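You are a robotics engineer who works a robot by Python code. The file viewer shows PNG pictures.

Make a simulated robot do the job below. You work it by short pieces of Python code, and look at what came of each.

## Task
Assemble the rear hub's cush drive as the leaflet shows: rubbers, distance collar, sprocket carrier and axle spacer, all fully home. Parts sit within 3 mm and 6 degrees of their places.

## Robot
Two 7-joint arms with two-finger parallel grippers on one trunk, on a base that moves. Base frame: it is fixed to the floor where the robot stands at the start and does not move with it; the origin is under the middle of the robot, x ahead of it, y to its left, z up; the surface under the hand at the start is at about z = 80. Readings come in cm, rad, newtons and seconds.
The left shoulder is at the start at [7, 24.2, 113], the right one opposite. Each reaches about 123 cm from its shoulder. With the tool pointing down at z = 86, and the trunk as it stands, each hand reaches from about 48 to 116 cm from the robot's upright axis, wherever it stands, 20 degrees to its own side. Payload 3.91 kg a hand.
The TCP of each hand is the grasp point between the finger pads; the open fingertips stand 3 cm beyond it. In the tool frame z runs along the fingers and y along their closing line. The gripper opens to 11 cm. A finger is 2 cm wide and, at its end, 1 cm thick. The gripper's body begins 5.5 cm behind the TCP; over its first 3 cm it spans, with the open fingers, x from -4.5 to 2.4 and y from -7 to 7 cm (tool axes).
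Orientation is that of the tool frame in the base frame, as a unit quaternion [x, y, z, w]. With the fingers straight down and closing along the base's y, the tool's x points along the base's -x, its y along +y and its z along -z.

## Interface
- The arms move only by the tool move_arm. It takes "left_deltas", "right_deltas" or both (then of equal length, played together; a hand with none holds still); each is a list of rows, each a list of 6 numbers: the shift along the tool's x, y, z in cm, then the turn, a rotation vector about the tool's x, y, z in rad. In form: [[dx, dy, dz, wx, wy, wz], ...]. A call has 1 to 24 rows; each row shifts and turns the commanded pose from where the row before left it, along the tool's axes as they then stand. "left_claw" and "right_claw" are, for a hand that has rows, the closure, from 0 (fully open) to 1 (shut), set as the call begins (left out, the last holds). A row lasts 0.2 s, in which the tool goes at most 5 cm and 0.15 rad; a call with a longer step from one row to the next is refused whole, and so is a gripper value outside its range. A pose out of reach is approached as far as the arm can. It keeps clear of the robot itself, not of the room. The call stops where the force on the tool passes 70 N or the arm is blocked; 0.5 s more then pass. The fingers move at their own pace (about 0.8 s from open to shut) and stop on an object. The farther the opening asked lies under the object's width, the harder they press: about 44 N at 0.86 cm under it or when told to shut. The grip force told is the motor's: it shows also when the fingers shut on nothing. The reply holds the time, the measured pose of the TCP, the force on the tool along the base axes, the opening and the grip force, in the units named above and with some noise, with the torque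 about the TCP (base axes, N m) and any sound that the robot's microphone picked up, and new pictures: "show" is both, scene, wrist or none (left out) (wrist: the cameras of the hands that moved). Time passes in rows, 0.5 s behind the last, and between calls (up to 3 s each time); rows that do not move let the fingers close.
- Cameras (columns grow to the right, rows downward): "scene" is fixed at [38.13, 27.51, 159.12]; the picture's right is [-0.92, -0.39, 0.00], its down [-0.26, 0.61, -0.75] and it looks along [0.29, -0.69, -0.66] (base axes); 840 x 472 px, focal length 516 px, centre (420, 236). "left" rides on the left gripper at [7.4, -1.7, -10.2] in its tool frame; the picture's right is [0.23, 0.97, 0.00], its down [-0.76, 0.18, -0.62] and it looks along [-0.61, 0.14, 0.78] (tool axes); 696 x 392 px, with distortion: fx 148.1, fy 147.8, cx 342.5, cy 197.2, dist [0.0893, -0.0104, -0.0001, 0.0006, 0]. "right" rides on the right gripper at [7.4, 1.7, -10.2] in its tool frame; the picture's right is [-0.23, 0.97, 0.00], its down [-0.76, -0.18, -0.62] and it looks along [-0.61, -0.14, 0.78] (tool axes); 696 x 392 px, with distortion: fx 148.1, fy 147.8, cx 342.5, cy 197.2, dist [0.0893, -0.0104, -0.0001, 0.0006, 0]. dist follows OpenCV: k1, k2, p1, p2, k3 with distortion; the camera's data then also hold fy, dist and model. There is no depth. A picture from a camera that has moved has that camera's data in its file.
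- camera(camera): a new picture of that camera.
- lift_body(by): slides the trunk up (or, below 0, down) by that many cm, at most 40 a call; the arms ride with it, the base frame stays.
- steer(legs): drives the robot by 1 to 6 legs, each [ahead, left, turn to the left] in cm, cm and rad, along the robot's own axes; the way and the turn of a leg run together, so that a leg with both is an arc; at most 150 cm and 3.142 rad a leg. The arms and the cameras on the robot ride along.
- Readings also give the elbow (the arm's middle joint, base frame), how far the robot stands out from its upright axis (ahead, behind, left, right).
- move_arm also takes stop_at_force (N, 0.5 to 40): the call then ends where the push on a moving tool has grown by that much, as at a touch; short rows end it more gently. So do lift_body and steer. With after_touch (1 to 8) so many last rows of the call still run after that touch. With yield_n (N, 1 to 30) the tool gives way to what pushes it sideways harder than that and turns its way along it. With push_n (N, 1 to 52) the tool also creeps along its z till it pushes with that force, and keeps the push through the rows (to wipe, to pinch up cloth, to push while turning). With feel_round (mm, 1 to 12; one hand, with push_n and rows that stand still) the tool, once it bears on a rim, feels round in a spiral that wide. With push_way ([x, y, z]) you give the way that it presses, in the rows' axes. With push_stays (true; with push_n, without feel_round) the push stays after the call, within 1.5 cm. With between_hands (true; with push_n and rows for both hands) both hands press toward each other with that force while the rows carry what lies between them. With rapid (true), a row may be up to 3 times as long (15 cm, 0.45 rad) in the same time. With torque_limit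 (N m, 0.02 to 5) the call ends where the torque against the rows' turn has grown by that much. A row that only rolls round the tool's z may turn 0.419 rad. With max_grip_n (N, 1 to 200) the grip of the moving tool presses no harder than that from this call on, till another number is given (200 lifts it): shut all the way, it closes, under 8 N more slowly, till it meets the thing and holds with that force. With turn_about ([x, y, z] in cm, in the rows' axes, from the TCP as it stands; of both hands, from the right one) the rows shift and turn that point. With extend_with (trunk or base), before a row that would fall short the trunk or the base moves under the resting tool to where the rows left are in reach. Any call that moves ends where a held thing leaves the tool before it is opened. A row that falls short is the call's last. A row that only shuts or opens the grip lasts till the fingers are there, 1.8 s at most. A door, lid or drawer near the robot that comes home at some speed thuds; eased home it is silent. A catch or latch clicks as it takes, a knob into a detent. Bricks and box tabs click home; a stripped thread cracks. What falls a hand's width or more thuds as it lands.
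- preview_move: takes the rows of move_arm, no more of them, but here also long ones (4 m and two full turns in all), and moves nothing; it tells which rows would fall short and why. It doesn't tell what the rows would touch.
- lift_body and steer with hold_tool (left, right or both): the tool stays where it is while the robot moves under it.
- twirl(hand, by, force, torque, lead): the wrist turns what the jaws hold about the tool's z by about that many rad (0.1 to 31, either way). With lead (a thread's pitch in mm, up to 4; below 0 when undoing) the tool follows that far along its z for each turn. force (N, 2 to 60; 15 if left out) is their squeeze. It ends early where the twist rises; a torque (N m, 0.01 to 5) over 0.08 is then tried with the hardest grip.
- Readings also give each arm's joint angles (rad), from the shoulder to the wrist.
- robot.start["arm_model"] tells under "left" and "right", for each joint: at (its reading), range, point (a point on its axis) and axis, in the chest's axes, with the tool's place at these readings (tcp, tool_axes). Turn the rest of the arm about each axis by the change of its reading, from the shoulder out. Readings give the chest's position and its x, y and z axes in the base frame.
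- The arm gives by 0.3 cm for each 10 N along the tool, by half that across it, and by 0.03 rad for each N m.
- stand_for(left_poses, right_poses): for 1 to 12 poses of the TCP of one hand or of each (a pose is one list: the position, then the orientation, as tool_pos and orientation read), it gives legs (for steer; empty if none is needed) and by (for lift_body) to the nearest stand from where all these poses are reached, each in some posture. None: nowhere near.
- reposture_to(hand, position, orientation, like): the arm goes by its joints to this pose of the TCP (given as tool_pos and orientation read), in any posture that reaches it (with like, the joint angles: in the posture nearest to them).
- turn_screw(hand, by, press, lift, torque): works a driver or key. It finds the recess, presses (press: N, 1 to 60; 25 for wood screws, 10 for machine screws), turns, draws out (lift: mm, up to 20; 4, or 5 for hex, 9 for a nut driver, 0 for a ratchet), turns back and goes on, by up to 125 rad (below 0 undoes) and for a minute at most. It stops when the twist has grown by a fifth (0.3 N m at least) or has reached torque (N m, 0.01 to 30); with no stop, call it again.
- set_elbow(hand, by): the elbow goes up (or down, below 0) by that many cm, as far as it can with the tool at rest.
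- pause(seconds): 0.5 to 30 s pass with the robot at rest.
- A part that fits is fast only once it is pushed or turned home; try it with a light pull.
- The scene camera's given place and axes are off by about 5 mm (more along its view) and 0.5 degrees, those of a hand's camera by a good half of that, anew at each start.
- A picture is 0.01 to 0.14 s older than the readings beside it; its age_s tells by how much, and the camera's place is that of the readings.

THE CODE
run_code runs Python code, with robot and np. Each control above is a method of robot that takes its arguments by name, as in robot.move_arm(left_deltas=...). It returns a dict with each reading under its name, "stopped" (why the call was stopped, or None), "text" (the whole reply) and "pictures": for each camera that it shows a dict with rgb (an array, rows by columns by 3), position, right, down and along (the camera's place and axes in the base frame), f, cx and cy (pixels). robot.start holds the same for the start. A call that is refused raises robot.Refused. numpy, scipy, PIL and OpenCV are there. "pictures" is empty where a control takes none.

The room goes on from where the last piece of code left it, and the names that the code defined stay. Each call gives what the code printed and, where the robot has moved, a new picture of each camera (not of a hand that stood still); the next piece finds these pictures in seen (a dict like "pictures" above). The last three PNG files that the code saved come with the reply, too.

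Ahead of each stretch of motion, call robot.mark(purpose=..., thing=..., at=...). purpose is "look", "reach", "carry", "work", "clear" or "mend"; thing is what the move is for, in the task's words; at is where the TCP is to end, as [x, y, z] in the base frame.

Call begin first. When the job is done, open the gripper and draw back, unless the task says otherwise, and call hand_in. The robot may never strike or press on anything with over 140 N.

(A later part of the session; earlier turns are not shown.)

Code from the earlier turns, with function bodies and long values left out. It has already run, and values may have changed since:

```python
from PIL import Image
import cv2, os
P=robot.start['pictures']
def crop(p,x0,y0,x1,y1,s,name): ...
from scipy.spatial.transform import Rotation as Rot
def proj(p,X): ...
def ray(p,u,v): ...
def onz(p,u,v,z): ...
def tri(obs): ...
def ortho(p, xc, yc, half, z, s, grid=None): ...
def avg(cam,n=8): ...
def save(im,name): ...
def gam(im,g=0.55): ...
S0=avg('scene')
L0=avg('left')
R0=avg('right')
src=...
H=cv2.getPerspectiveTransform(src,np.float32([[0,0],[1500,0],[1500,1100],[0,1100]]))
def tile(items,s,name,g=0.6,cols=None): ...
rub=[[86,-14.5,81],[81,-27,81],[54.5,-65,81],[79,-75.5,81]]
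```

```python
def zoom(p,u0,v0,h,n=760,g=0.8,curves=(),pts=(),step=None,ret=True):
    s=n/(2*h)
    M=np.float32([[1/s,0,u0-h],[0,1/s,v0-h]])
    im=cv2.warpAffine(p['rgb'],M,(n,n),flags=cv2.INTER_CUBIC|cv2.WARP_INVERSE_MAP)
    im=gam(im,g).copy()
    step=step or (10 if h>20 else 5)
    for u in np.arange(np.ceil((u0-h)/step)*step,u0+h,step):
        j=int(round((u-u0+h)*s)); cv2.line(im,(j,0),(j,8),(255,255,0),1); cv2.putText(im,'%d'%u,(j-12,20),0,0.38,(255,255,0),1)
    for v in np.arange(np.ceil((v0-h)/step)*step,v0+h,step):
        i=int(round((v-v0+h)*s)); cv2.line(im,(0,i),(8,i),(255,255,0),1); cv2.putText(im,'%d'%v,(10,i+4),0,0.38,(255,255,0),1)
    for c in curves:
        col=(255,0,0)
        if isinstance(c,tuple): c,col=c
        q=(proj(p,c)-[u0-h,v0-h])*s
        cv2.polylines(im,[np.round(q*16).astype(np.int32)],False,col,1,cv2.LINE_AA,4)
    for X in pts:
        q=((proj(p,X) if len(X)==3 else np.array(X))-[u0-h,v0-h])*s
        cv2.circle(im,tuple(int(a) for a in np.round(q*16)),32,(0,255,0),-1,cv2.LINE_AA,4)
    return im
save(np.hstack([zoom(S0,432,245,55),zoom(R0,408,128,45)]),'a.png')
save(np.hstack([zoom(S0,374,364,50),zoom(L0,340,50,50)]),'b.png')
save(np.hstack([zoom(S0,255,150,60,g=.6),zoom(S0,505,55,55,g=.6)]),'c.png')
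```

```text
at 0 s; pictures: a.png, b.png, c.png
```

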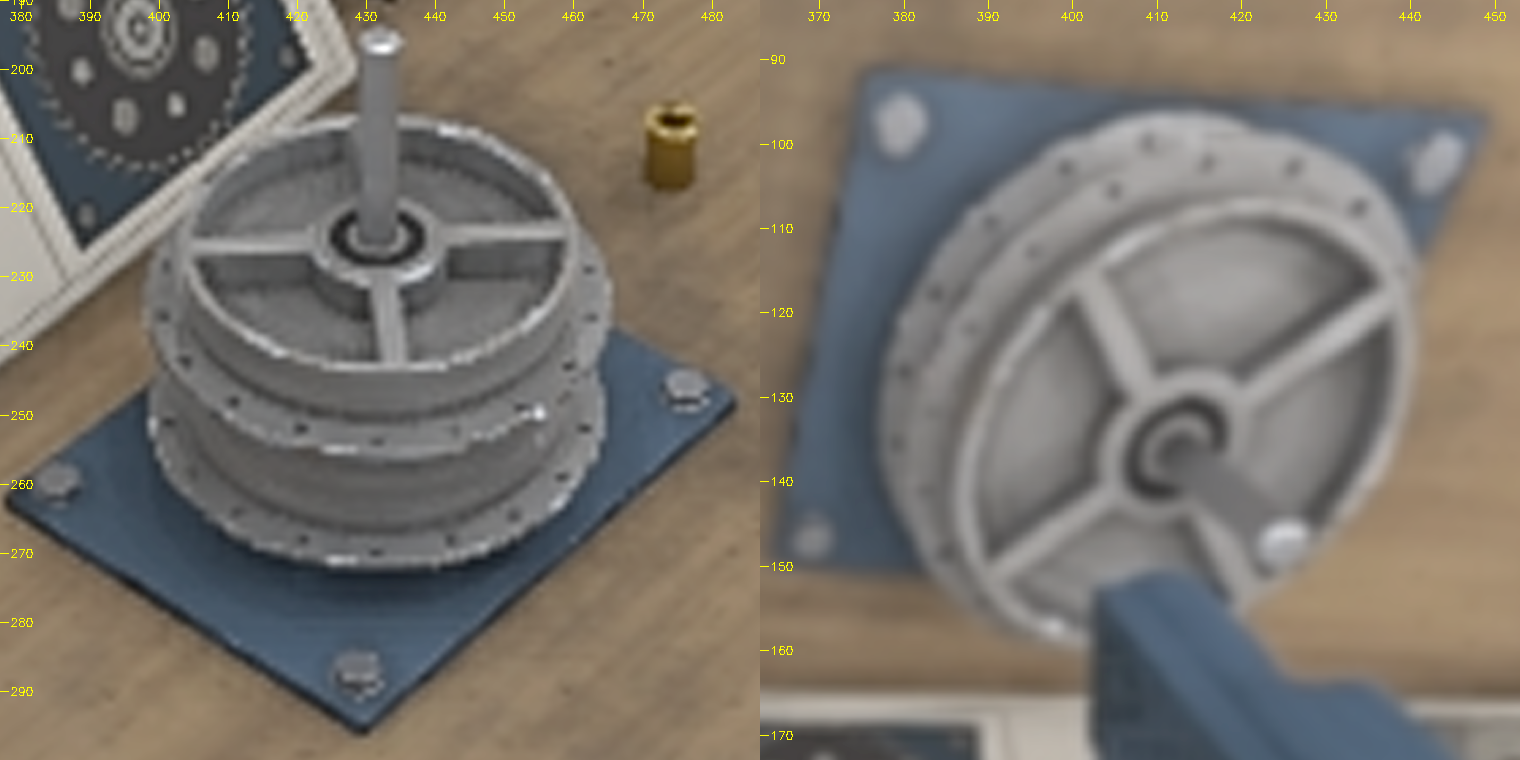

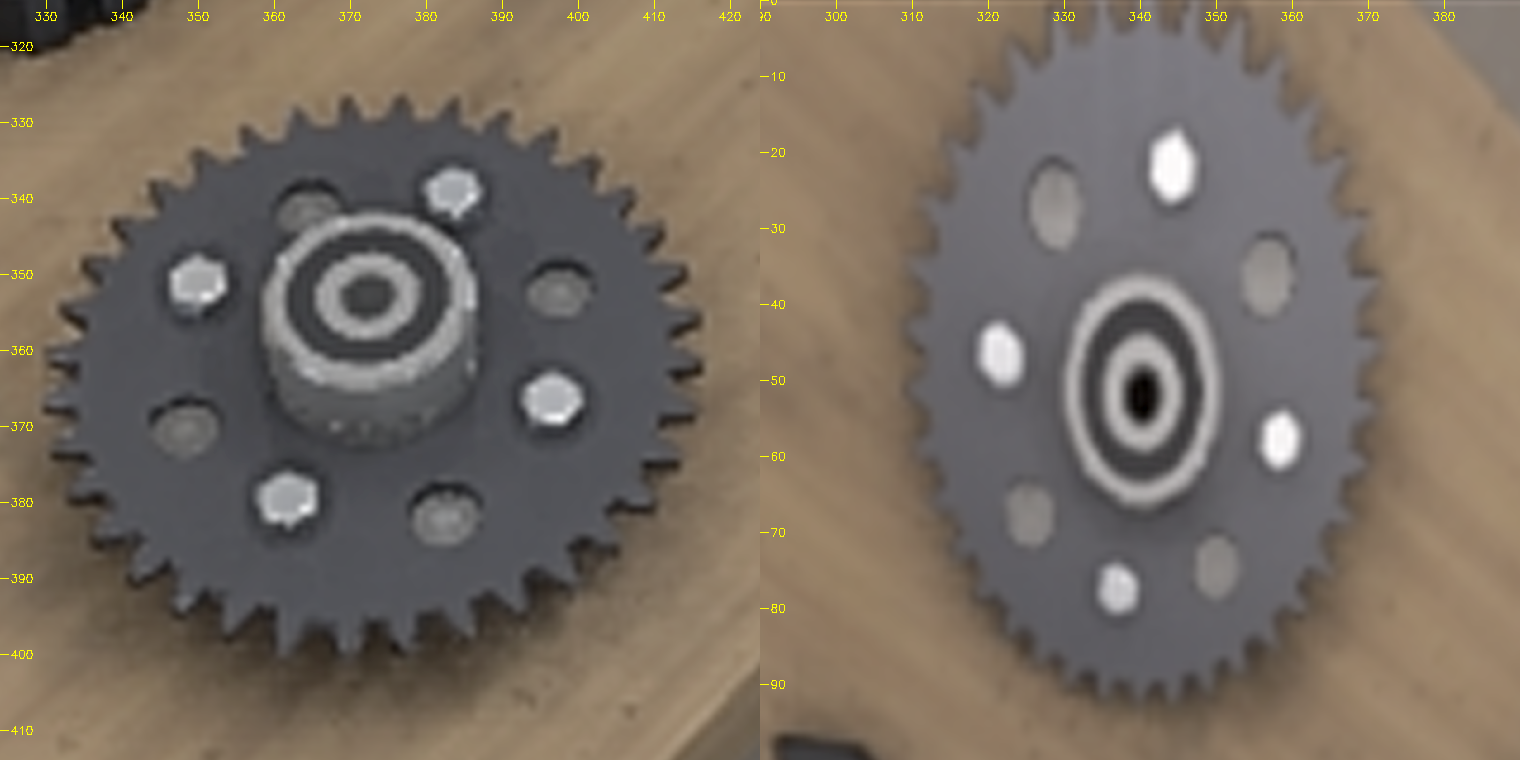

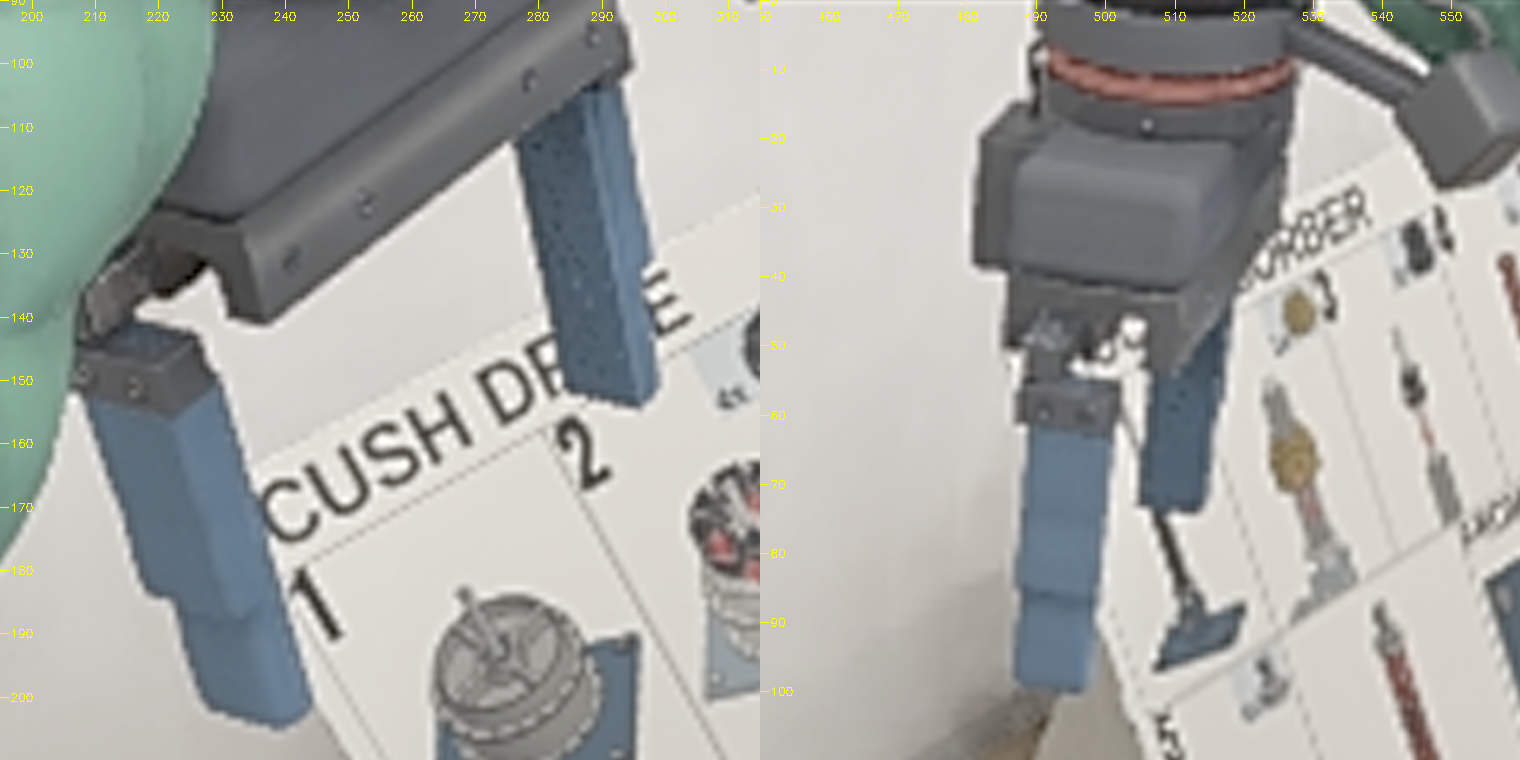

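```python
np.set_printoptions(precision=2,suppress=True,linewidth=160)
def zp(x,y,u0,v0,h,n=760): return (u0-h+x*2*h/n, v0-h+y*2*h/n)
s=lambda x,y:(S0,*zp(x,y,432,245,55)); r=lambda x,y:(R0,*zp(x-760,y,408,128,45))
for nm,o in dict(axle=[s(380,41),r(1283,543)],hubc=[s(378,237),r(1177,447)],b1=[s(686,385),r(901,122)],b2=[s(358,669),r(1440,162)],c1=[s(736,400),r(864,70)],c2=[s(360,727),r(1490,118)],
   ribR=[s(565,229),r(1082,287)],ribN=[s(393,358),r(1388,288)]).items():
    print(nm,*tri(o))
s=lambda x,y:(S0,*zp(x,y,374,364,50)); l=lambda x,y:(L0,*zp(x-760,y,340,50,50))
for nm,o in dict(c=[s(368,295),l(1142,394)],near=[s(553,396),l(1173,166)],right=[s(453,190),l(1001,354)],far=[s(198,280),l(1118,588)],left=[s(288,495),l(1280,439)],h=[s(446,513),l(1268,274)],h2=[s(186,427),l(1216,567)]).items():
    print(nm,*tri(o))
def circ(c,r,z,a0=0,a1=360,n=72):
    a=np.radians(np.linspace(a0,a1,n)); return np.stack([c[0]+r*np.cos(a),c[1]+r*np.sin(a),np.full(n,z)],-1)
def finger(pos,R,gap,sg):
    cs=[]
    for (t,z0,z1) in [(1.0,3,0.5),(1.5,0.5,-5.5)]:
        for z in (z0,z1):
            cs.append(np.array([[-1,sg*gap/2,z],[1,sg*gap/2,z],[1,sg*(gap/2+t),z],[-1,sg*(gap/2+t),z],[-1,sg*gap/2,z]]))
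        for x in (-1,1):
            for y in (0,t): cs.append(np.array([[x,sg*(gap/2+y),z] for z in np.linspace(z0,z1,6)]))
    return [c@R.T+pos for c in cs]
st=robot.start
def pose(st,h): return np.array(st[h+'_tool_pos']),Rot.from_quat(st[h+'_orientation']).as_matrix()
fl=finger(*pose(st,'left'),11,1)+finger(*pose(st,'left'),11,-1)
fr=finger(*pose(st,'right'),11,1)+finger(*pose(st,'right'),11,-1)
save(np.hstack([zoom(S0,255,150,60,g=.6,curves=fl),zoom(S0,505,55,55,g=.6,curves=fr)]),'a.png')
save(np.hstack([zoom(R0,270,210,45,g=.6,curves=fr),zoom(R0,440,190,55,g=.6,curves=fr)]),'b.png')
save(np.hstack([zoom(L0,255,185,45,g=.6,curves=fl),zoom(L0,415,205,45,g=.6,curves=fl)]),'c.png')
```

```text
axle [ 68.34 -49.62  96.76] [array([0.7, 0.5]), array([0.1, 0.9])]
hubc [ 68.24 -49.57  89.4 ] [array([0.8, 0.5]), array([0.1, 0.8])]
b1 [ 59.67 -55.43  81.49] [array([1.1, 0.4]), array([0.2, 1.2])]
b2 [ 64.79 -39.81  81.39] [array([0.7, 0.3]), array([-0. ,  0.7])]
c1 [ 58.22 -56.3   80.64] [array([1. , 0.3]), array([0.2, 1.1])]
c2 [ 64.14 -38.3   80.69] [array([0.5, 0.2]), array([-0. ,  0.5])]
ribR [ 63.27 -52.32  89.3 ] [array([0.5, 0.2]), array([0.1, 0.6])]
ribN [ 65.58 -44.58  89.46] [array([1.5, 0.8]), array([0. , 1.7])]
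c [ 66.83 -18.56  84.9 ] [array([-0.2,  0. ]), array([-0. , -0.2])]
near [ 62.3  -18.69  83.36] [array([-0.3,  0.1]), array([-0.1, -0.4])]
right [ 66.94 -23.    83.35] [array([-0.2,  0. ]), array([-0.1, -0.2])]
far [ 71.26 -18.41  83.28] [array([ 0., -0.]), array([0., 0.])]
left [ 66.65 -14.08  83.28] [array([-0.3,  0. ]), array([-0. , -0.3])]
h [ 63.45 -15.44  82.58] [array([-0.3,  0.1]), array([-0.1, -0.4])]
h2 [ 69.96 -15.26  82.38] [array([-0.2,  0. ]), array([-0. , -0.2])]
at 0 s; pictures: a.png, b.png, c.png
```

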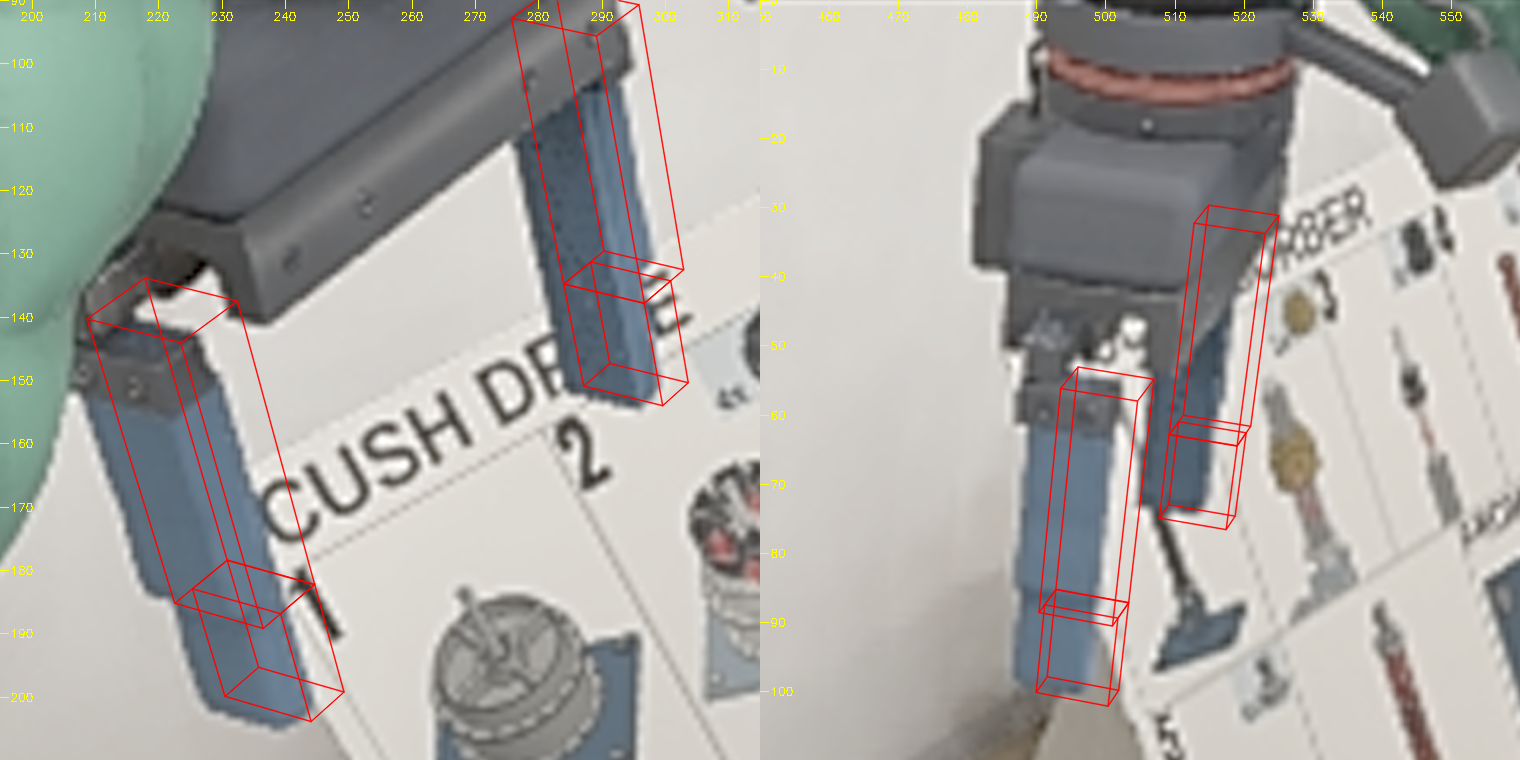

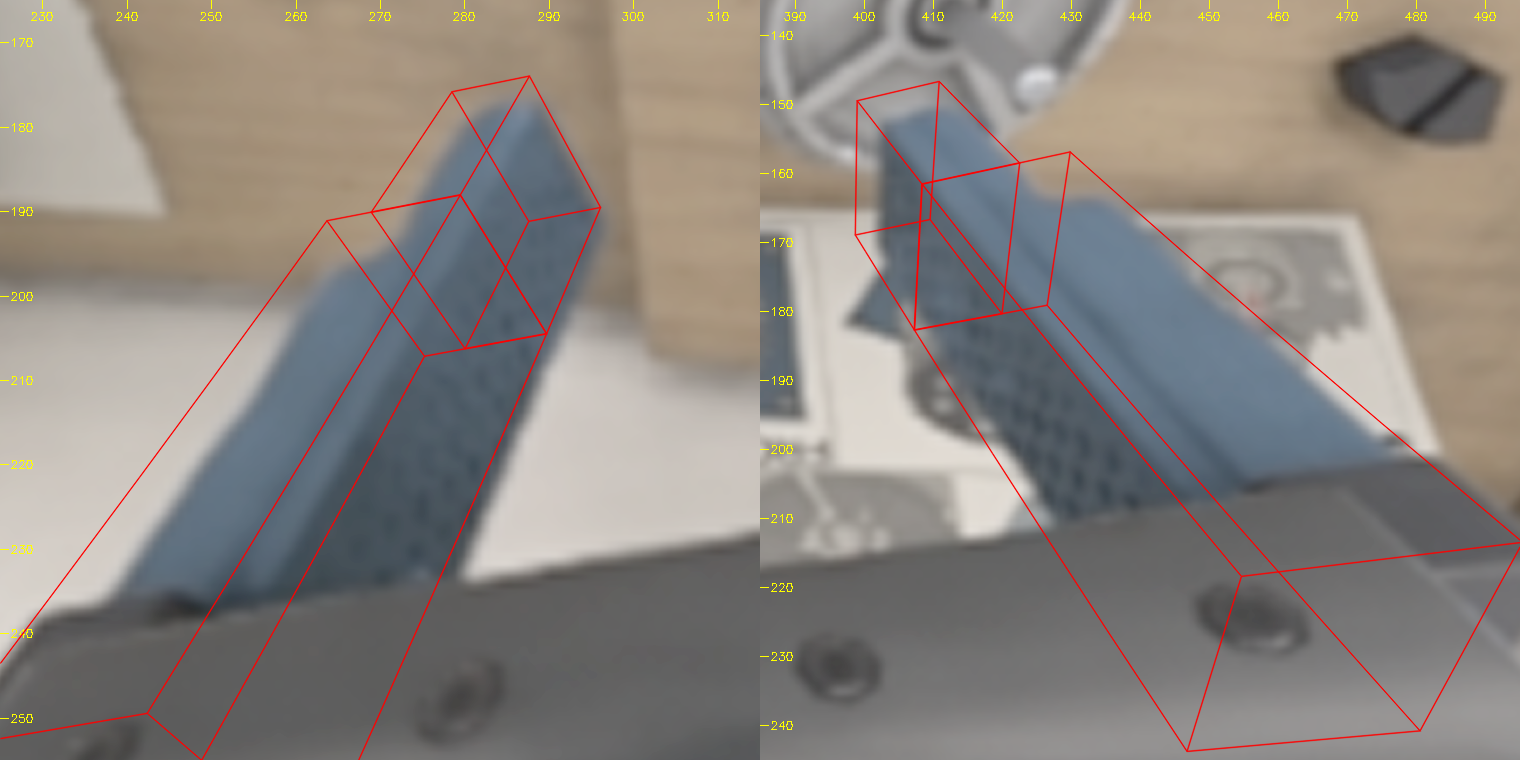

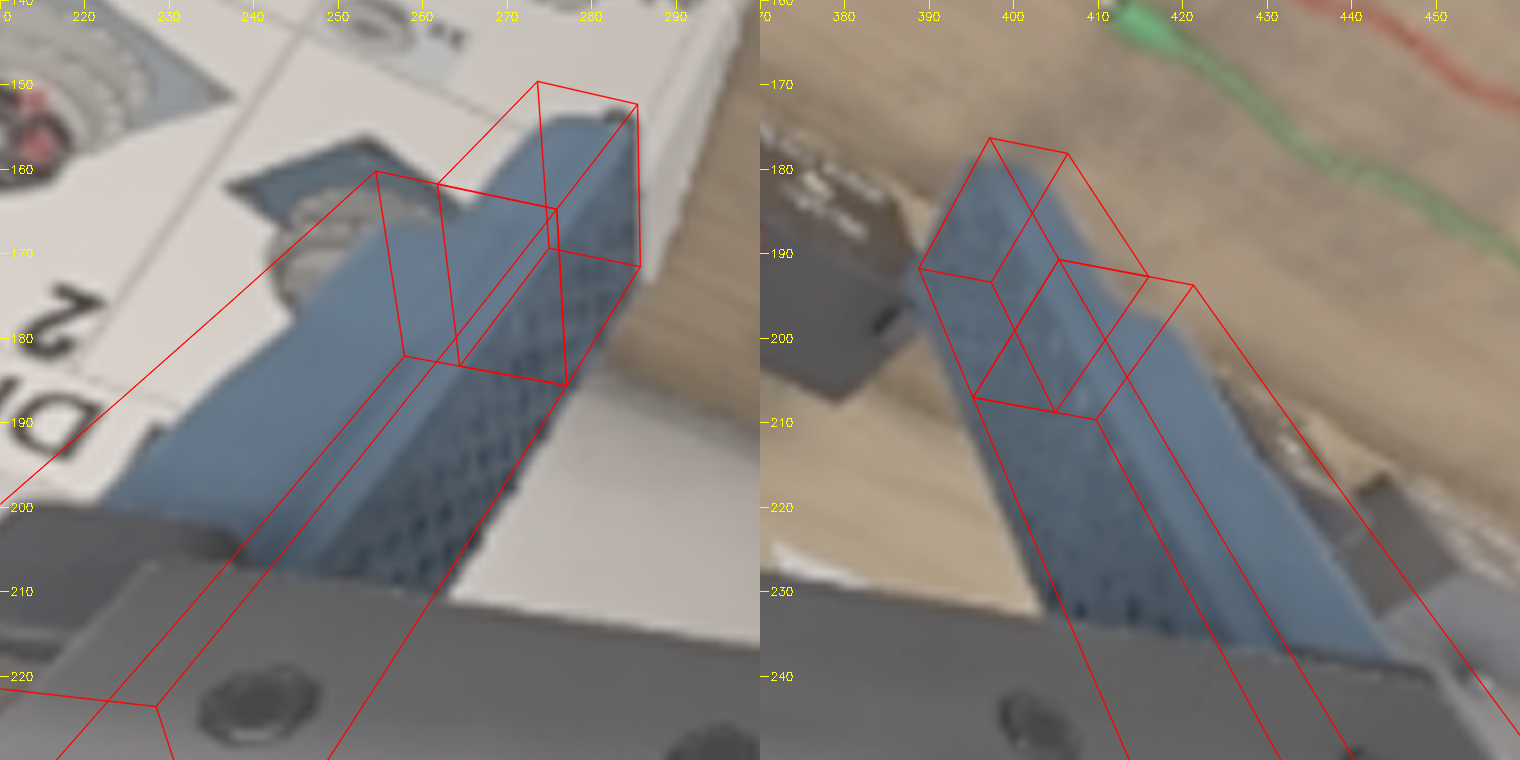

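```python
def Z(p,X,h,n=500,g=0.45,**k):
    u,v=proj(p,X); u=round(u);v=round(v)
    print('zoom',u,v,h,n)
    return zoom(p,u,v,h,n,g,**k)
save(np.vstack([np.hstack([Z(S0,rub[0],22,760),Z(S0,rub[1],22,760)]),np.hstack([Z(L0,rub[0],16,760),Z(L0,rub[1],16,760)])]),'a.png')
save(np.vstack([np.hstack([Z(S0,rub[2],16,760),Z(S0,rub[3],16,760)]),np.hstack([Z(R0,rub[2],16,760),Z(R0,rub[3],16,760)])]),'b.png')
```

```text
zoom 270 348 22 760
zoom 329 309 22 760
zoom 340 137 16 760
zoom 303 110 16 760
zoom 511 228 16 760
zoom 431 180 16 760
zoom 339 84 16 760
zoom 327 177 16 760
at 0 s; pictures: a.png, b.png
```

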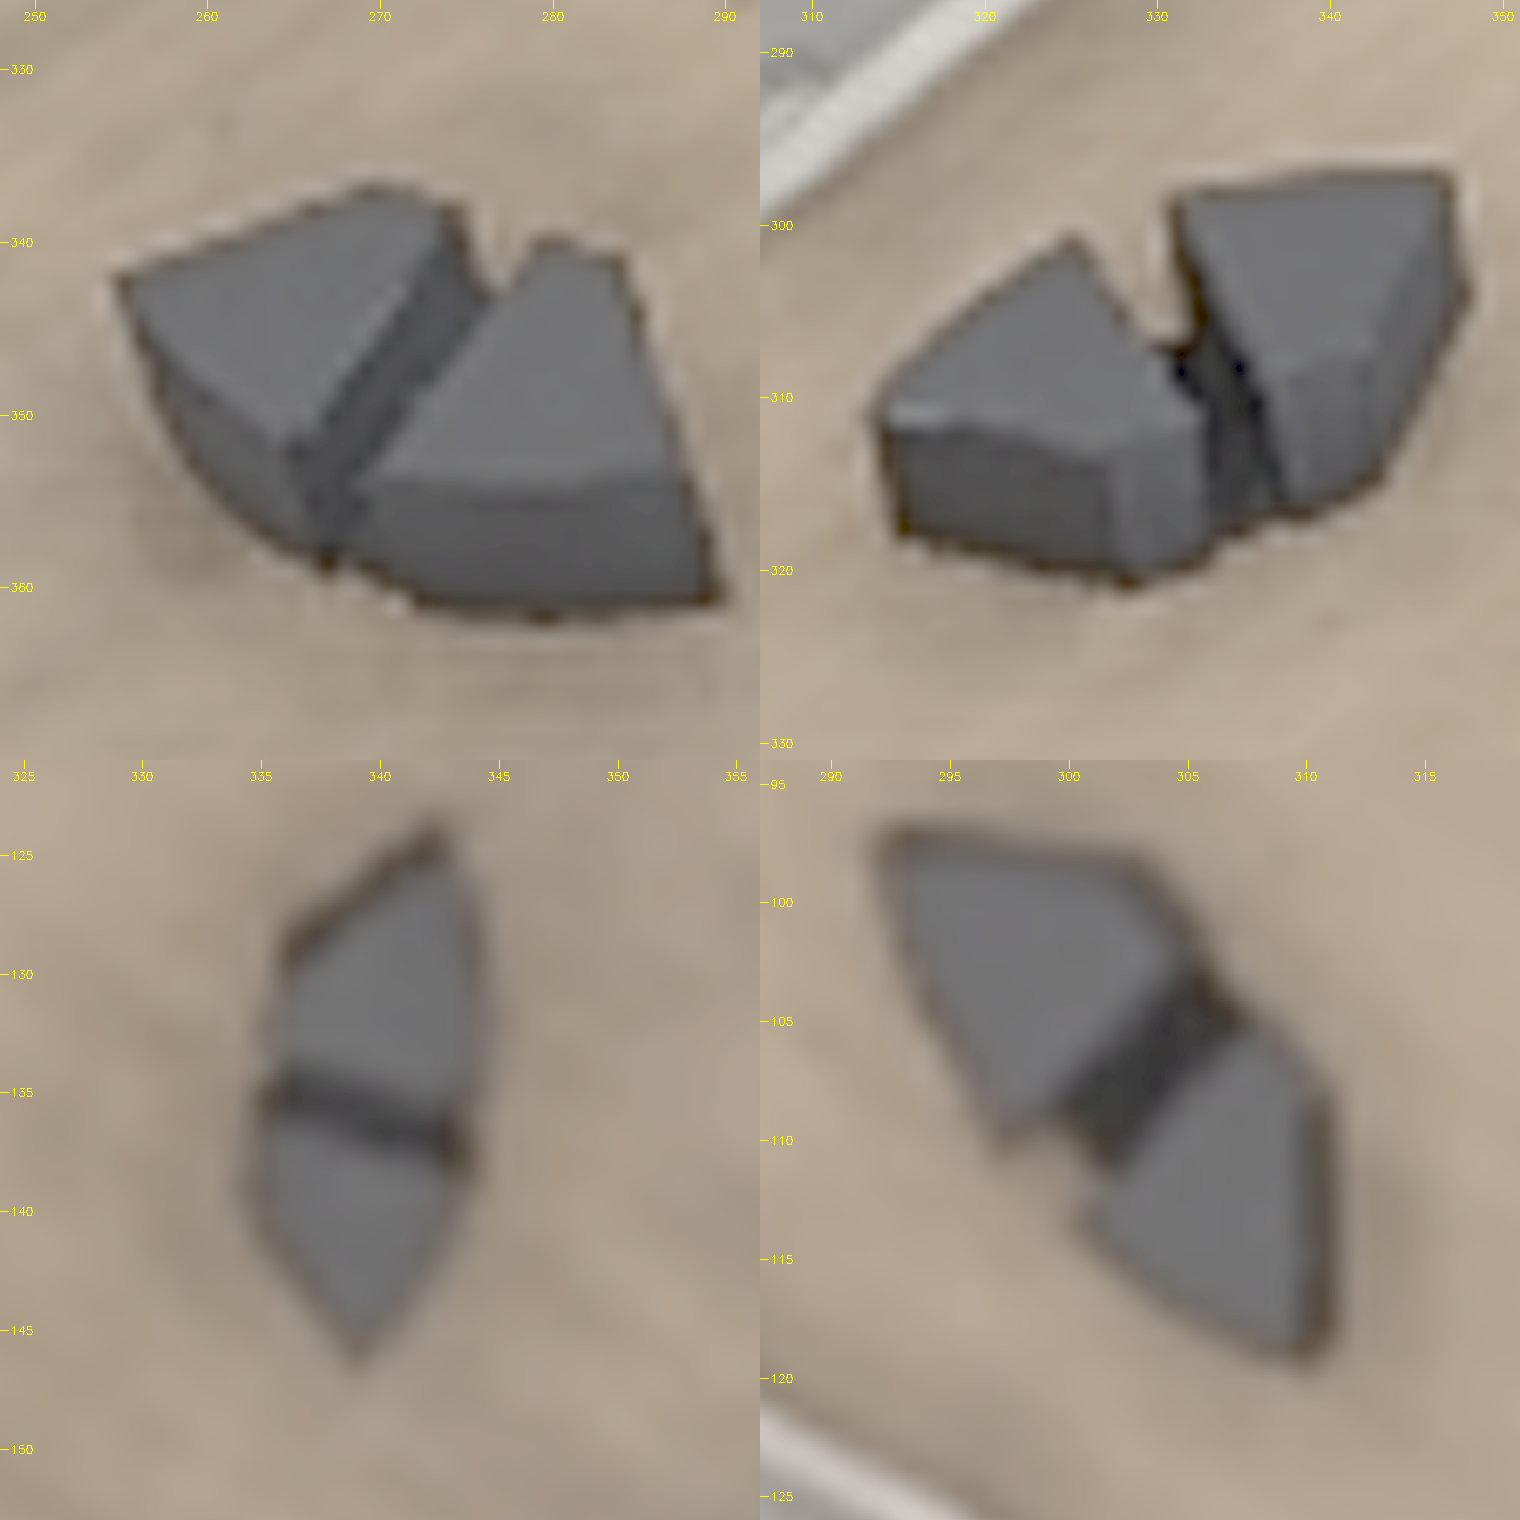

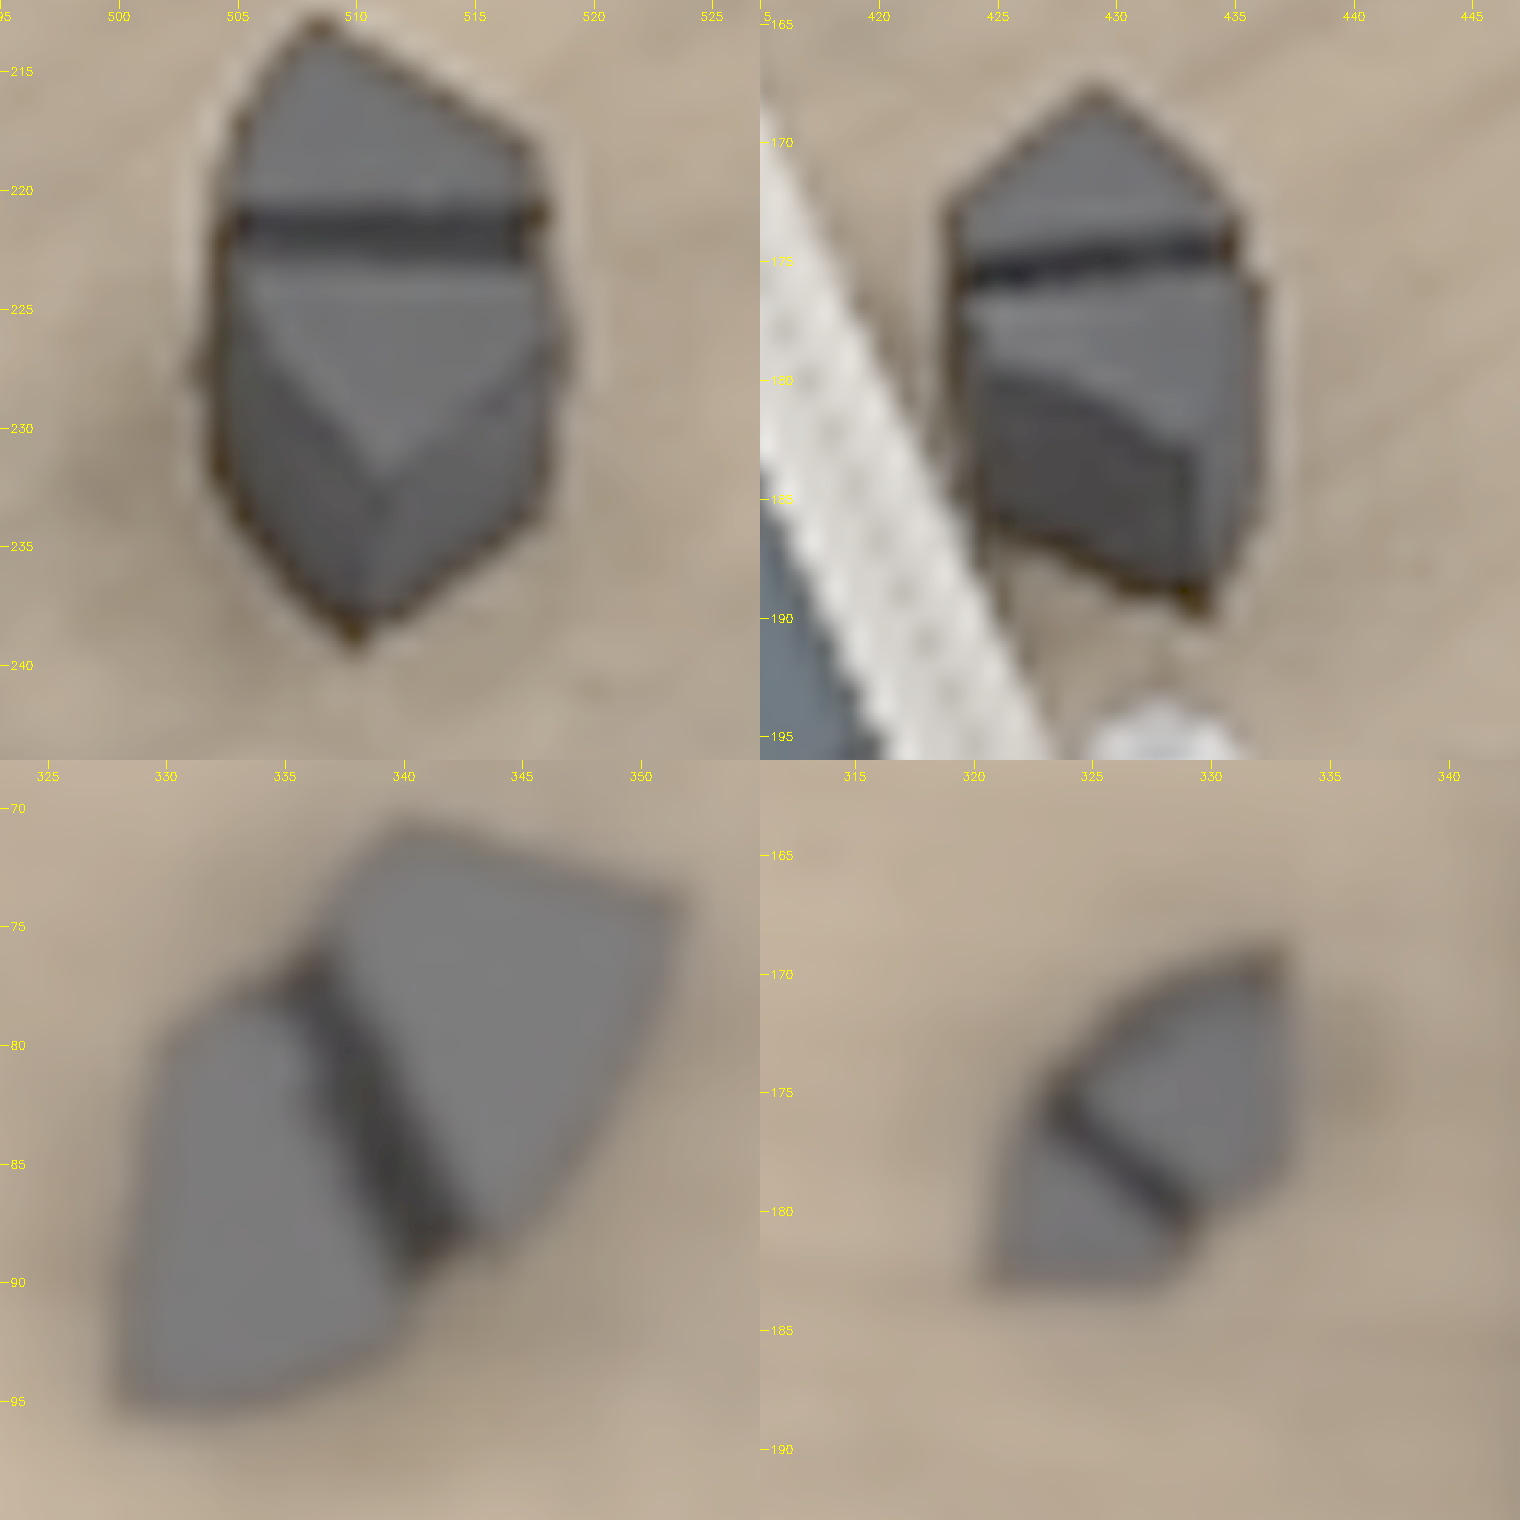

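```python
import copy
from scipy import ndimage as ndi
def Rz(a): 
    a=np.radians(a); return np.array([[np.cos(a),-np.sin(a),0],[np.sin(a),np.cos(a),0],[0,0,1]])
def seg(a,b,n=8,m=0.1):
    t=np.linspace(m,1-m,n)[:,None]; return np.array(a,float)*(1-t)+np.array(b,float)*t
def arc(r,z,a0=0,a1=360,n=48): return circ((0,0),r,z,a0,a1,n)
def sil(r,z0,z1,c,n=8):
    d=np.hypot(c[0],c[1]); 
    a=np.arctan2(c[1],c[0]); b=np.arccos(min(r/d,0.999))
    return [seg([r*np.cos(a+s*b),r*np.sin(a+s*b),z0],[r*np.cos(a+s*b),r*np.sin(a+s*b),z1],n) for s in (1,-1)]
Q=dict(zt=80.1, ri=2.15,ro=5.5,re=0.4,rs=0.45,rh=2.2,rw=0.4,
  hx=68.3,hy=-49.55,ha=-18.8,hz=89.4,hf=88.0,hRo=6.0,hRi=5.65,hb=2.0,hr=0.32,ar=0.55,az=96.8,hd0=0.95,hd1=1.45,fR=7.2,f1=86.6,f2=82.3,pa=7.5,pb=9.5,pz=80.7,
  sb=2.3,sd0=1.15,sd1=1.85,sh=0.6,sH=4.9,sP=2.5,sbr=4.45,sbz=3.2,shr=0.72,shR=4.6,
  cr=0.9,ch=2.6,ci=0.6, wr=1.7,wh=1.6,wi=0.6,wt=0.3,wb=1.1)
# each part: pose (x,y,z offset,yaw,tilt x,tilt y) ; edges and solid in its own frame
def rubber_edges(q,c):
    ri,ro,e,s,h=q['ri'],q['ro'],q['re'],q['rs'],q['rh']; E=[]
    for sg in (1,-1):
        m=np.array([1,sg,1.])
        ai0,ai1=np.degrees(np.arcsin(s/ri)),45-np.degrees(np.arcsin(e/ri)); ao0,ao1=np.degrees(np.arcsin(s/ro)),45-np.degrees(np.arcsin(e/ro))
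        pt=lambda r,a,z:np.array([r*np.cos(np.radians(a)),r*np.sin(np.radians(a)),z])
        for z,nm in ((0,'bot'),(h,'top')):
            E+=[(nm,arc(ro,z,ao0+3,ao1-3,10)*m),(nm,arc(ri,z,ai0+5,ai1-5,3)*m),(nm,seg(pt(ri,ai1,z),pt(ro,ao1,z),9)*m)]
        E.append(('slot',seg(pt(ri,ai0,h),pt(ro,ao0,h),8)*m))
        for r,a in ((ri,ai0),(ri,ai1),(ro,ao0),(ro,ao1)): E.append(('vert',seg(pt(r,a,0),pt(r,a,h),4,.25)*m))
    return E
def rubber_in(q,X,g):
    x,y,z=X[...,0],np.abs(X[...,1]),X[...,2]; r=np.hypot(x,y)
    return (r>q['ri']+g)&(r<q['ro']-g)&((x-y)/2**.5>q['re']+g)&(z>g)&(z<q['rh']-g)&((y>q['rs']+g)|(z<q['rw']-g))
def hub_edges(q,c):
    E=[]; z=q['hz']; r=q['hr']
    E.append(('rimo',arc(q['hRo'],z,n=60)))
    for k in range(4):
        R=Rz(90*k)
        E.append(('rimi',arc(q['hRi'],z,-36,36,12)@R.T)); E.append(('boss',arc(q['hb'],z,-27,27,5)@R.T))
        E.append(('floor',arc(q['hRi'],q['hf'],-36,36,10)@R.T))
        for sg in(1,-1):
            E.append(('rib',seg([q['hb'],sg*r,z],[q['hRi'],sg*r,z],8,.15)@Rz(45+90*k).T))
            E.append(('floor',seg([q['hb'],sg*r,q['hf']],[q['hRi'],sg*r,q['hf']],6,.15)@Rz(45+90*k).T))
    E+=[('dark',arc(q['hd0'],z,n=16)),('dark',arc(q['hd1'],z,n=24))]
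    E+=[('axle',e) for e in sil(q['ar'],z+.5,q['az']-.3,c,14)]
    a,b,pz=q['pa'],q['pb'],q['pz']; C=[[a,b,pz],[-a,b,pz],[-a,-b,pz],[a,-b,pz]]
    for i in range(4):
        n=(np.array(C[i])+C[(i+1)%4])/2; n[2]=0
        far=(c-n)@n<0
        zz=np.array([0,0,0 if far else q['zt']-pz])
        E.append(('plate',seg(C[i]+zz,C[(i+1)%4]+zz,24,.04)))
    return E
def hub_in(q,X,g):
    x,y,z=X[...,0],X[...,1],X[...,2]; r=np.hypot(x,y)
    rib=(np.abs(np.abs(x)-np.abs(y))/2**.5<q['hr']-g)
    body=(r<q['hRo']-g)&(z<q['hz']-g)&((z<q['hf']-g)|(r>q['hRi']+g)|(r<q['hb']-g)|rib)
    return body|((r<q['ar']-g)&(z<q['az']))|((r<q['fR']+.3)&(z<q['f1'])&(z>q['f2']-.5))
def spr_edges(q,c):
    H=q['sH']; E=[('boss',arc(q['sb'],H,n=36)),('dark',arc(q['sd0'],H,n=20)),('dark',arc(q['sd1'],H,n=30)),('hole',arc(q['sh'],H,n=12))]
    for k in range(4):
        E.append(('holes',(arc(q['shr'],q['sP'],n=14)+[q['shR'],0,0])@Rz(45+90*k).T))
    return E
def spr_in(q,X,g):
    x,y,z=X[...,0],X[...,1],X[...,2]; r=np.hypot(x,y)
    return ((r<q['sb']-g)&(z<q['sH']-g)&(z>1.5))|((r<7.4)&(z<q['sP']-g)&(z>q['sP']-.6))
def col_edges(q,c):
    a=np.degrees(np.arctan2(c[1],c[0]))
    return [('top',arc(q['cr'],q['ch'],a+100,a+260,10)),('topn',arc(q['cr'],q['ch'],a-70,a+70,10)),('hole',arc(q['ci'],q['ch'],n=12)),('bot',arc(q['cr'],0,a-70,a+70,10))]+[('side',e) for e in sil(q['cr'],0,q['ch'],c,8)]
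def col_in(q,X,g):
    r=np.hypot(X[...,0],X[...,1]); return (r<q['cr']-g)&(X[...,2]>g)&(X[...,2]<q['ch']-g)
def was_edges(q,c):
    a=np.degrees(np.arctan2(c[1],c[0]))
    return [('top',arc(q['wr'],q['wh'],a+95,a+265,16)),('topn',arc(q['wr'],q['wh'],a-80,a+80,14)),('low',arc(q['wr'],q['wh']-q['wt'],a-70,a+70,14)),('hole',arc(q['wi'],q['wh'],n=14)),('bot',arc(q['wb'],0,a-70,a+70,10))]
def was_in(q,X,g):
    r=np.hypot(X[...,0],X[...,1]);z=X[...,2]; return (z>g)&(z<q['wh']-g)&((r<q['wb']-g)|((r<q['wr']-g)&(z>q['wh']-q['wt']+g)))
KIND=dict(rub=(rubber_edges,rubber_in),hub=(hub_edges,hub_in),spr=(spr_edges,spr_in),col=(col_edges,col_in),was=(was_edges,was_in))
OBJ={}  # name -> (kind, frame) ; frame 'table','world','tool'
def addobj(n,kind,frame,x,y,z=0,a=0,tx=0,ty=0):
    OBJ[n]=(kind,frame)
    for k,v in zip(('x','y','z','a','tx','ty'),(x,y,z,a,tx,ty)): Q[n+'.'+k]=v
FLIP=np.diag([-1.,1,-1])
def objpose(q,n,V=None):
    if n=='hub': return np.array([q['hx'],q['hy'],0]),Rz(q['ha'])
    t=np.array([q[n+'.x'],q[n+'.y'],q[n+'.z']]); R=Rot.from_rotvec(np.radians([q[n+'.tx'],q[n+'.ty'],0])).as_matrix()@Rz(q[n+'.a'])
    fr=OBJ[n][1]
    if fr=='table': t=t+[0,0,q['zt']]
    if fr=='tool':
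        tp,tR=toolpose(q,V); return tp+tR@FLIP@t, tR@FLIP@R
    return t,R
OBJ['hub']=('hub','world')
CAMT={'left':(np.array([7.4,-1.7,-10.2]),),'right':(np.array([7.4,1.7,-10.2]),)}
for c in('scene','left','right'):
    for k in range(6): Q['%s%d'%(c,k)]=0.
VIEW={}
def addview(n,cam,p,objs,st=None):
    V=dict(n=n,cam=cam,p=p,objs=objs,lin=ndi.gaussian_filter(p['rgb'].astype(float),(0.5,0.5,0)))
    if cam!='scene':
        Rc=np.stack([p['right'],p['down'],p['along']],1); V['tR']=Rc@RCT[cam].T; V['tp']=p['position']-V['tR']@TCT[cam]; V['gap']=st[cam+'_finger_gap'] if st else 11
    for k in range(6): Q['%s.v%d'%(n,k)]=0.
    VIEW[n]=V; return V
RCT={};TCT={}
for h in('left','right'):
    p=P[h]; tp,tR=pose(robot.start,h)
    Rc=np.stack([p['right'],p['down'],p['along']],1)
    print(h,tR.T@(p['position']-tp)); print(np.array2string(tR.T@Rc,precision=4))
    RCT[h]=tR.T@Rc; TCT[h]=tR.T@(p['position']-tp)
for i in range(3):
    r=robot.camera(camera='right'); print(r.keys() if i==0 else '',r['pictures']['right']['position'],r.get('right_tool_pos'),r.get('right_orientation'))
print(r['text'])
```

```text
left [  7.33  -1.66 -10.26]
[[ 0.2264 -0.7637 -0.6046]
 [ 0.9741  0.1772  0.1407]
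 [-0.0003 -0.6208  0.7839]]
right [  7.19   1.71 -10.43]
[[-0.2286 -0.7613 -0.6067]
 [ 0.9735 -0.1781 -0.1434]
 [ 0.0011 -0.6234  0.7819]]
dict_keys(['stopped', 'text', 'taken', 'pictures']) [ 52.78 -63.71 128.22] None None
 [ 52.78 -63.71 128.22] None None
 [ 52.78 -63.71 128.22] None None
taken
at 0 s; pictures: none, as the robot has not moved
```

```python
def rv(v): return Rot.from_rotvec(np.radians(v)).as_matrix()
def toolpose(q,V):
    d=np.array([q['%s.v%d'%(V['n'],k)] for k in range(6)])
    return V['tp']+d[:3], rv(d[3:])@V['tR']
def camof(q,V):
    c=V['cam']; d=np.array([q['%s%d'%(c,k)] for k in range(6)]); p=dict(V['p'])
    if c=='scene':
        R=rv(d[3:])@np.stack([p['right'],p['down'],p['along']],1); p['position']=p['position']+d[:3]
    else:
        tp,tR=toolpose(q,V); R=tR@rv(d[3:])@RCT[c]; p['position']=tp+tR@(TCT[c]+d[:3])
    p['right'],p['down'],p['along']=R.T
    p['cx']=p['cx']+q.get('pp',0); p['cy']=p['cy']+q.get('pp',0)
    return p
Q['pp']=-0.5
def grip_in(V,q,X,g=0.15):
    tp,tR=toolpose(q,V); Y=(X-tp)@tR; x,y,z=Y[...,0],np.abs(Y[...,1]),Y[...,2]; h=V['gap']/2
    f=(np.abs(x)<1+g)&(y>h-g)&(z<3+g)&(z>-6)&(y<h+g+np.where(z>0.6,1.0,1.6))
    return f|((z<-4.75)&(z>-9)&(x<2.4)&(x>-4.5)&(y<7.5))
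def model_pts(q,V,n,cam):
    t,R=objpose(q,n,V); E=KIND[OBJ[n][0]][0](q,(cam['position']-t)@R)
    X=np.vstack([e for _,e in E]); T=np.vstack([np.gradient(e,axis=0) for _,e in E])
    return X@R.T+t, T@R.T, np.concatenate([[l]*len(e) for l,e in E]), np.concatenate([[i]*len(e) for i,(l,e) in enumerate(E)])
def visible(q,V,X,cam):
    d=cam['position']-X; L=np.linalg.norm(d,axis=1,keepdims=True); d=d/L
    s=np.concatenate([np.arange(0.12,3,0.08),np.arange(3,22,0.2)])
    Y=X[:,None]+d[:,None]*s[None,:,None]; ok=s[None]<L-1
    hit=np.zeros(Y.shape[:2],bool)
    for n in V['objs']:
        t,R=objpose(q,n,V); hit|=KIND[OBJ[n][0]][1](q,(Y-t)@R,0.015)
    if V['cam']!='scene':
        s2=np.linspace(0.02,1,40)[None]*np.minimum(L,20)
        s2=np.linspace(1.5,17,90)[None]*np.ones_like(L)
        Y2=cam['position']-d[:,None]*s2[...,None]
        g=(grip_in(V,q,Y2)&(s2<L-0.05)).any(1)
    else: g=False
    return ~((hit&ok).any(1)|g)&((X-cam['position'])@cam['along']>0.3*L[:,0])
SKIP=set()
def match(q,V,w=2.0,thr=3.0,sep=1.6):
    cam=camof(q,V); M={}
    for n in V['objs']:
        X,T,lab,eid=model_pts(q,V,n,cam); vis=visible(q,V,X,cam)
        uv=proj(cam,X); t=proj(cam,X+0.01*T/np.linalg.norm(T,axis=1,keepdims=True))-uv
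        tl=np.linalg.norm(t,axis=1,keepdims=True); t=t/tl; nr=np.stack([-t[:,1],t[:,0]],1)
        Hh,W=V['lin'].shape[:2]; vis&=(uv[:,0]>4)&(uv[:,0]<W-5)&(uv[:,1]>4)&(uv[:,1]<Hh-5)
        for b in V.get('mask',[]): vis&=~((uv[:,0]>b[0])&(uv[:,0]<b[2])&(uv[:,1]>b[1])&(uv[:,1]<b[3]))
        D=uv[:,None]-uv[None]; dn=np.abs((D*nr[:,None]).sum(-1)); dt=np.abs((D*t[:,None]).sum(-1))
        amb=((dn<sep)&(dt<2.5)&(eid[:,None]!=eid[None])&vis[None]&(np.abs(nr@nr.T)>0.85)).any(1)
        use=vis&~amb&np.array([(OBJ[n][0],l) not in SKIP and (V['n'],n,l) not in SKIP and (V['n'],n) not in SKIP for l in lab])
        s=np.arange(-w-.6,w+.61,0.1)
        pr=0
        for o in(-0.8,0,0.8):
            G=uv[:,None]+nr[:,None]*s[None,:,None]+o*t[:,None]
            pr=pr+np.stack([ndi.map_coordinates(V['lin'][...,c],[G[...,1],G[...,0]],order=1,mode='nearest') for c in range(3)],-1)/3
        pr=ndi.gaussian_filter1d(pr,3,axis=1,mode='nearest')
        g=np.linalg.norm(pr[:,12:]-pr[:,:-12],axis=-1)/1.2/3**.5; s=s[6:-6]
        pk=np.zeros_like(g,bool); pk[:,1:-1]=(g[:,1:-1]>=g[:,:-2])&(g[:,1:-1]>g[:,2:])
        sc=np.where(pk,g*np.exp(-s**2/(2*(0.6*w)**2)),0); k=sc.argmax(1); ii=np.arange(len(k)); gm=g[ii,k]
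        use&=(sc[ii,k]>0)&(gm>thr)
        M[n]=dict(i=np.where(use)[0],uv=(uv+nr*s[k][:,None])[use],nr=nr[use],w=np.clip(gm[use]/12,0.3,1),lab=lab[use],vis=vis)
    V['M']=M
PRI={}
def prior(k):
    if k in PRI: return PRI[k]
    if k[:5]=='scene' and len(k)==6: return (0,0.5 if int(k[-1])<3 else 0.4)
    if k[:-1] in('left','right'): return (0,0.25 if int(k[-1])<3 else 0.25)
    if '.v' in k: return (0,0.02 if int(k[-1])<3 else 0.04)
    return None
EXTRA=[]
def fit(views,keys,ws=(3,2,1.5),thr=3.0,sig=0.35,verbose=True):
    Vs=[VIEW[v] for v in views]; keys=list(keys); start={k:Q[k] for k in keys}
    for w in ws:
        for V in Vs: match(Q,V,w,thr)
        def resV(q,V):
            cam=camof(q,V); out=[]
            for n,m in V['M'].items():
                if len(m['i'])==0: continue
                X=model_pts(q,V,n,cam)[0][m['i']]
                out.append(((proj(cam,X)-m['uv'])*m['nr']).sum(1)*m['w']/sig*V.get('wt',1))
            return np.concatenate(out) if out else np.zeros(0)
        def dep(k,V):
            if '.v' in k: return k.split('.v')[0]==V['n']
            if k[:-1] in('scene','left','right'): return k[:-1]==V['cam']
            if '.' in k: return k.rsplit('.',1)[0] in V['objs']
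            return True
        def resP(q):
            o=[]
            for k in keys:
                pz=prior(k) or (start[k],3.0 if k.endswith('.a') or k=='ha' else 0.5); o.append((q[k]-pz[0])/pz[1])
            for f in EXTRA: o+=list(f(q))
            return np.array(o)
        for it in range(3):
            r0=[resV(Q,V) for V in Vs]+[resP(Q)]; J=[]
            for k in keys:
                q=dict(Q); q[k]+=1e-3
                J.append(np.concatenate([(resV(q,V)-r)/1e-3 if dep(k,V) else 0*r for V,r in zip(Vs,r0)]+[(resP(q)-r0[-1])/1e-3]))
            J=np.array(J).T; r=np.concatenate(r0); W=1/(1+(r/1.5)**2); W[-len(r0[-1]):]=1
            A=J.T@(J*W[:,None]); dx=-np.linalg.solve(A,J.T@(W*r))
            for k,d in zip(keys,dx): Q[k]+=d
    sd=np.sqrt(np.diag(np.linalg.inv(A)))
    if verbose:
        print('  '.join('%s=%.2f(%.2f)'%(k,Q[k],s) for k,s in zip(keys,sd) if '.v' not in k))
        print({V['n']:(len(r),round(float(np.median(np.abs(r))*sig),2)) for V,r in zip(Vs,r0) if len(r)})
def over(vn,X,h,n=500,g=0.6,objs=None):
    V=VIEW[vn]; cam=camof(Q,V)
    if isinstance(X,str): t,R=objpose(Q,X,V); X=t+R@{'rub':[3.8,0,1],'hub':[0,0,88],'spr':[0,0,3],'col':[0,0,1.2],'was':[0,0,1]}[OBJ[X][0]]
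    u0,v0=proj(cam,X) if len(X)==3 else X
    im=zoom(cam,u0,v0,h,n,g); s=n/2/h
    for o in (objs if objs is not None else V['objs']):
        Xs=model_pts(Q,V,o,cam)[0]; vis=visible(Q,V,Xs,cam)
        for a in (proj(cam,Xs[vis])-[u0-h,v0-h])*s:
            if np.abs(a).max()<3000: cv2.circle(im,tuple(int(b) for b in np.round(a*16)),28,(255,0,0),-1,cv2.LINE_AA,4)
    return im
def grid(ims,cols,name):
    ims=list(ims)
    while len(ims)%cols: ims.append(np.zeros_like(ims[0]))
    save(np.vstack([np.hstack(ims[i:i+cols]) for i in range(0,len(ims),cols)]),name)
addview('S0','scene',S0,['hub','r1','r2','r3','r4','spr','col','was']); addview('L0','left',L0,['hub','r1','r2','spr','was']); addview('R0','right',R0,['hub','r1','r2','r3','r4','spr','col'])
# first guesses from the tips of each rubber
def rubinit(n,p,t1,t2,z=82.3):
    a=onz(p,*t1,z);b=onz(p,*t2,z); d=b-a; out=np.array([d[1],-d[0]])/np.hypot(*d[:2]); c=(a+b)[:2]/2-out*4.17
    print(n,np.hypot(*d[:2]),c,np.degrees(np.arctan2(out[1],out[0]))); addobj(n,'rub','table',c[0],c[1],0,np.degrees(np.arctan2(out[1],out[0])))
rubinit('r1',L0,zp(358,610,340,137,16),zp(435,70,340,137,16))
rubinit('r2',L0,zp(115,70,303,110,16),zp(545,610,303,110,16))
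rubinit('r3',R0,zp(110,655,339,84,16),zp(690,135,339,84,16))
rubinit('r4',R0,zp(535,200,327,177,16),zp(220,535,327,177,16))
addobj('spr','spr','table',66.8,-18.55,0,1.7)
c=tri([(S0,474.2,207.5),(R0,341.5,128)])[0];print(c); addobj('col','col','table',c[0],c[1])
c=tri([(S0,198.3,293.3),(L0,315.5,184.6)])[0];print(c); addobj('was','was','table',c[0],c[1])
grid([over('S0',o,24) for o in('r1','r2','r3','r4')]+[over('L0','r1',18),over('L0','r2',18),over('R0','r3',18),over('R0','r4',18)],4,'a.png')
grid([over('S0','hub',60),over('R0','hub',50),over('S0','spr',50),over('L0','spr',50),over('S0','col',14),over('R0','col',14),over('S0','was',14),over('L0','was',14)],4,'b.png')
```

```text
r1 7.218772416386365 [ 85.48 -18.5 ] 94.09617897685494
r2 6.979191089047761 [ 77.37 -24.74] -39.26416617879715
r3 7.118417298175533 [ 50.71 -66.35] 20.549946983528912
r4 7.709666008115367 [ 81.41 -72.98] -144.66739072292282
[ 63.94 -66.48  82.94]
[107.94 -20.41  80.46]
at 0 s; pictures: a.png, b.png
```

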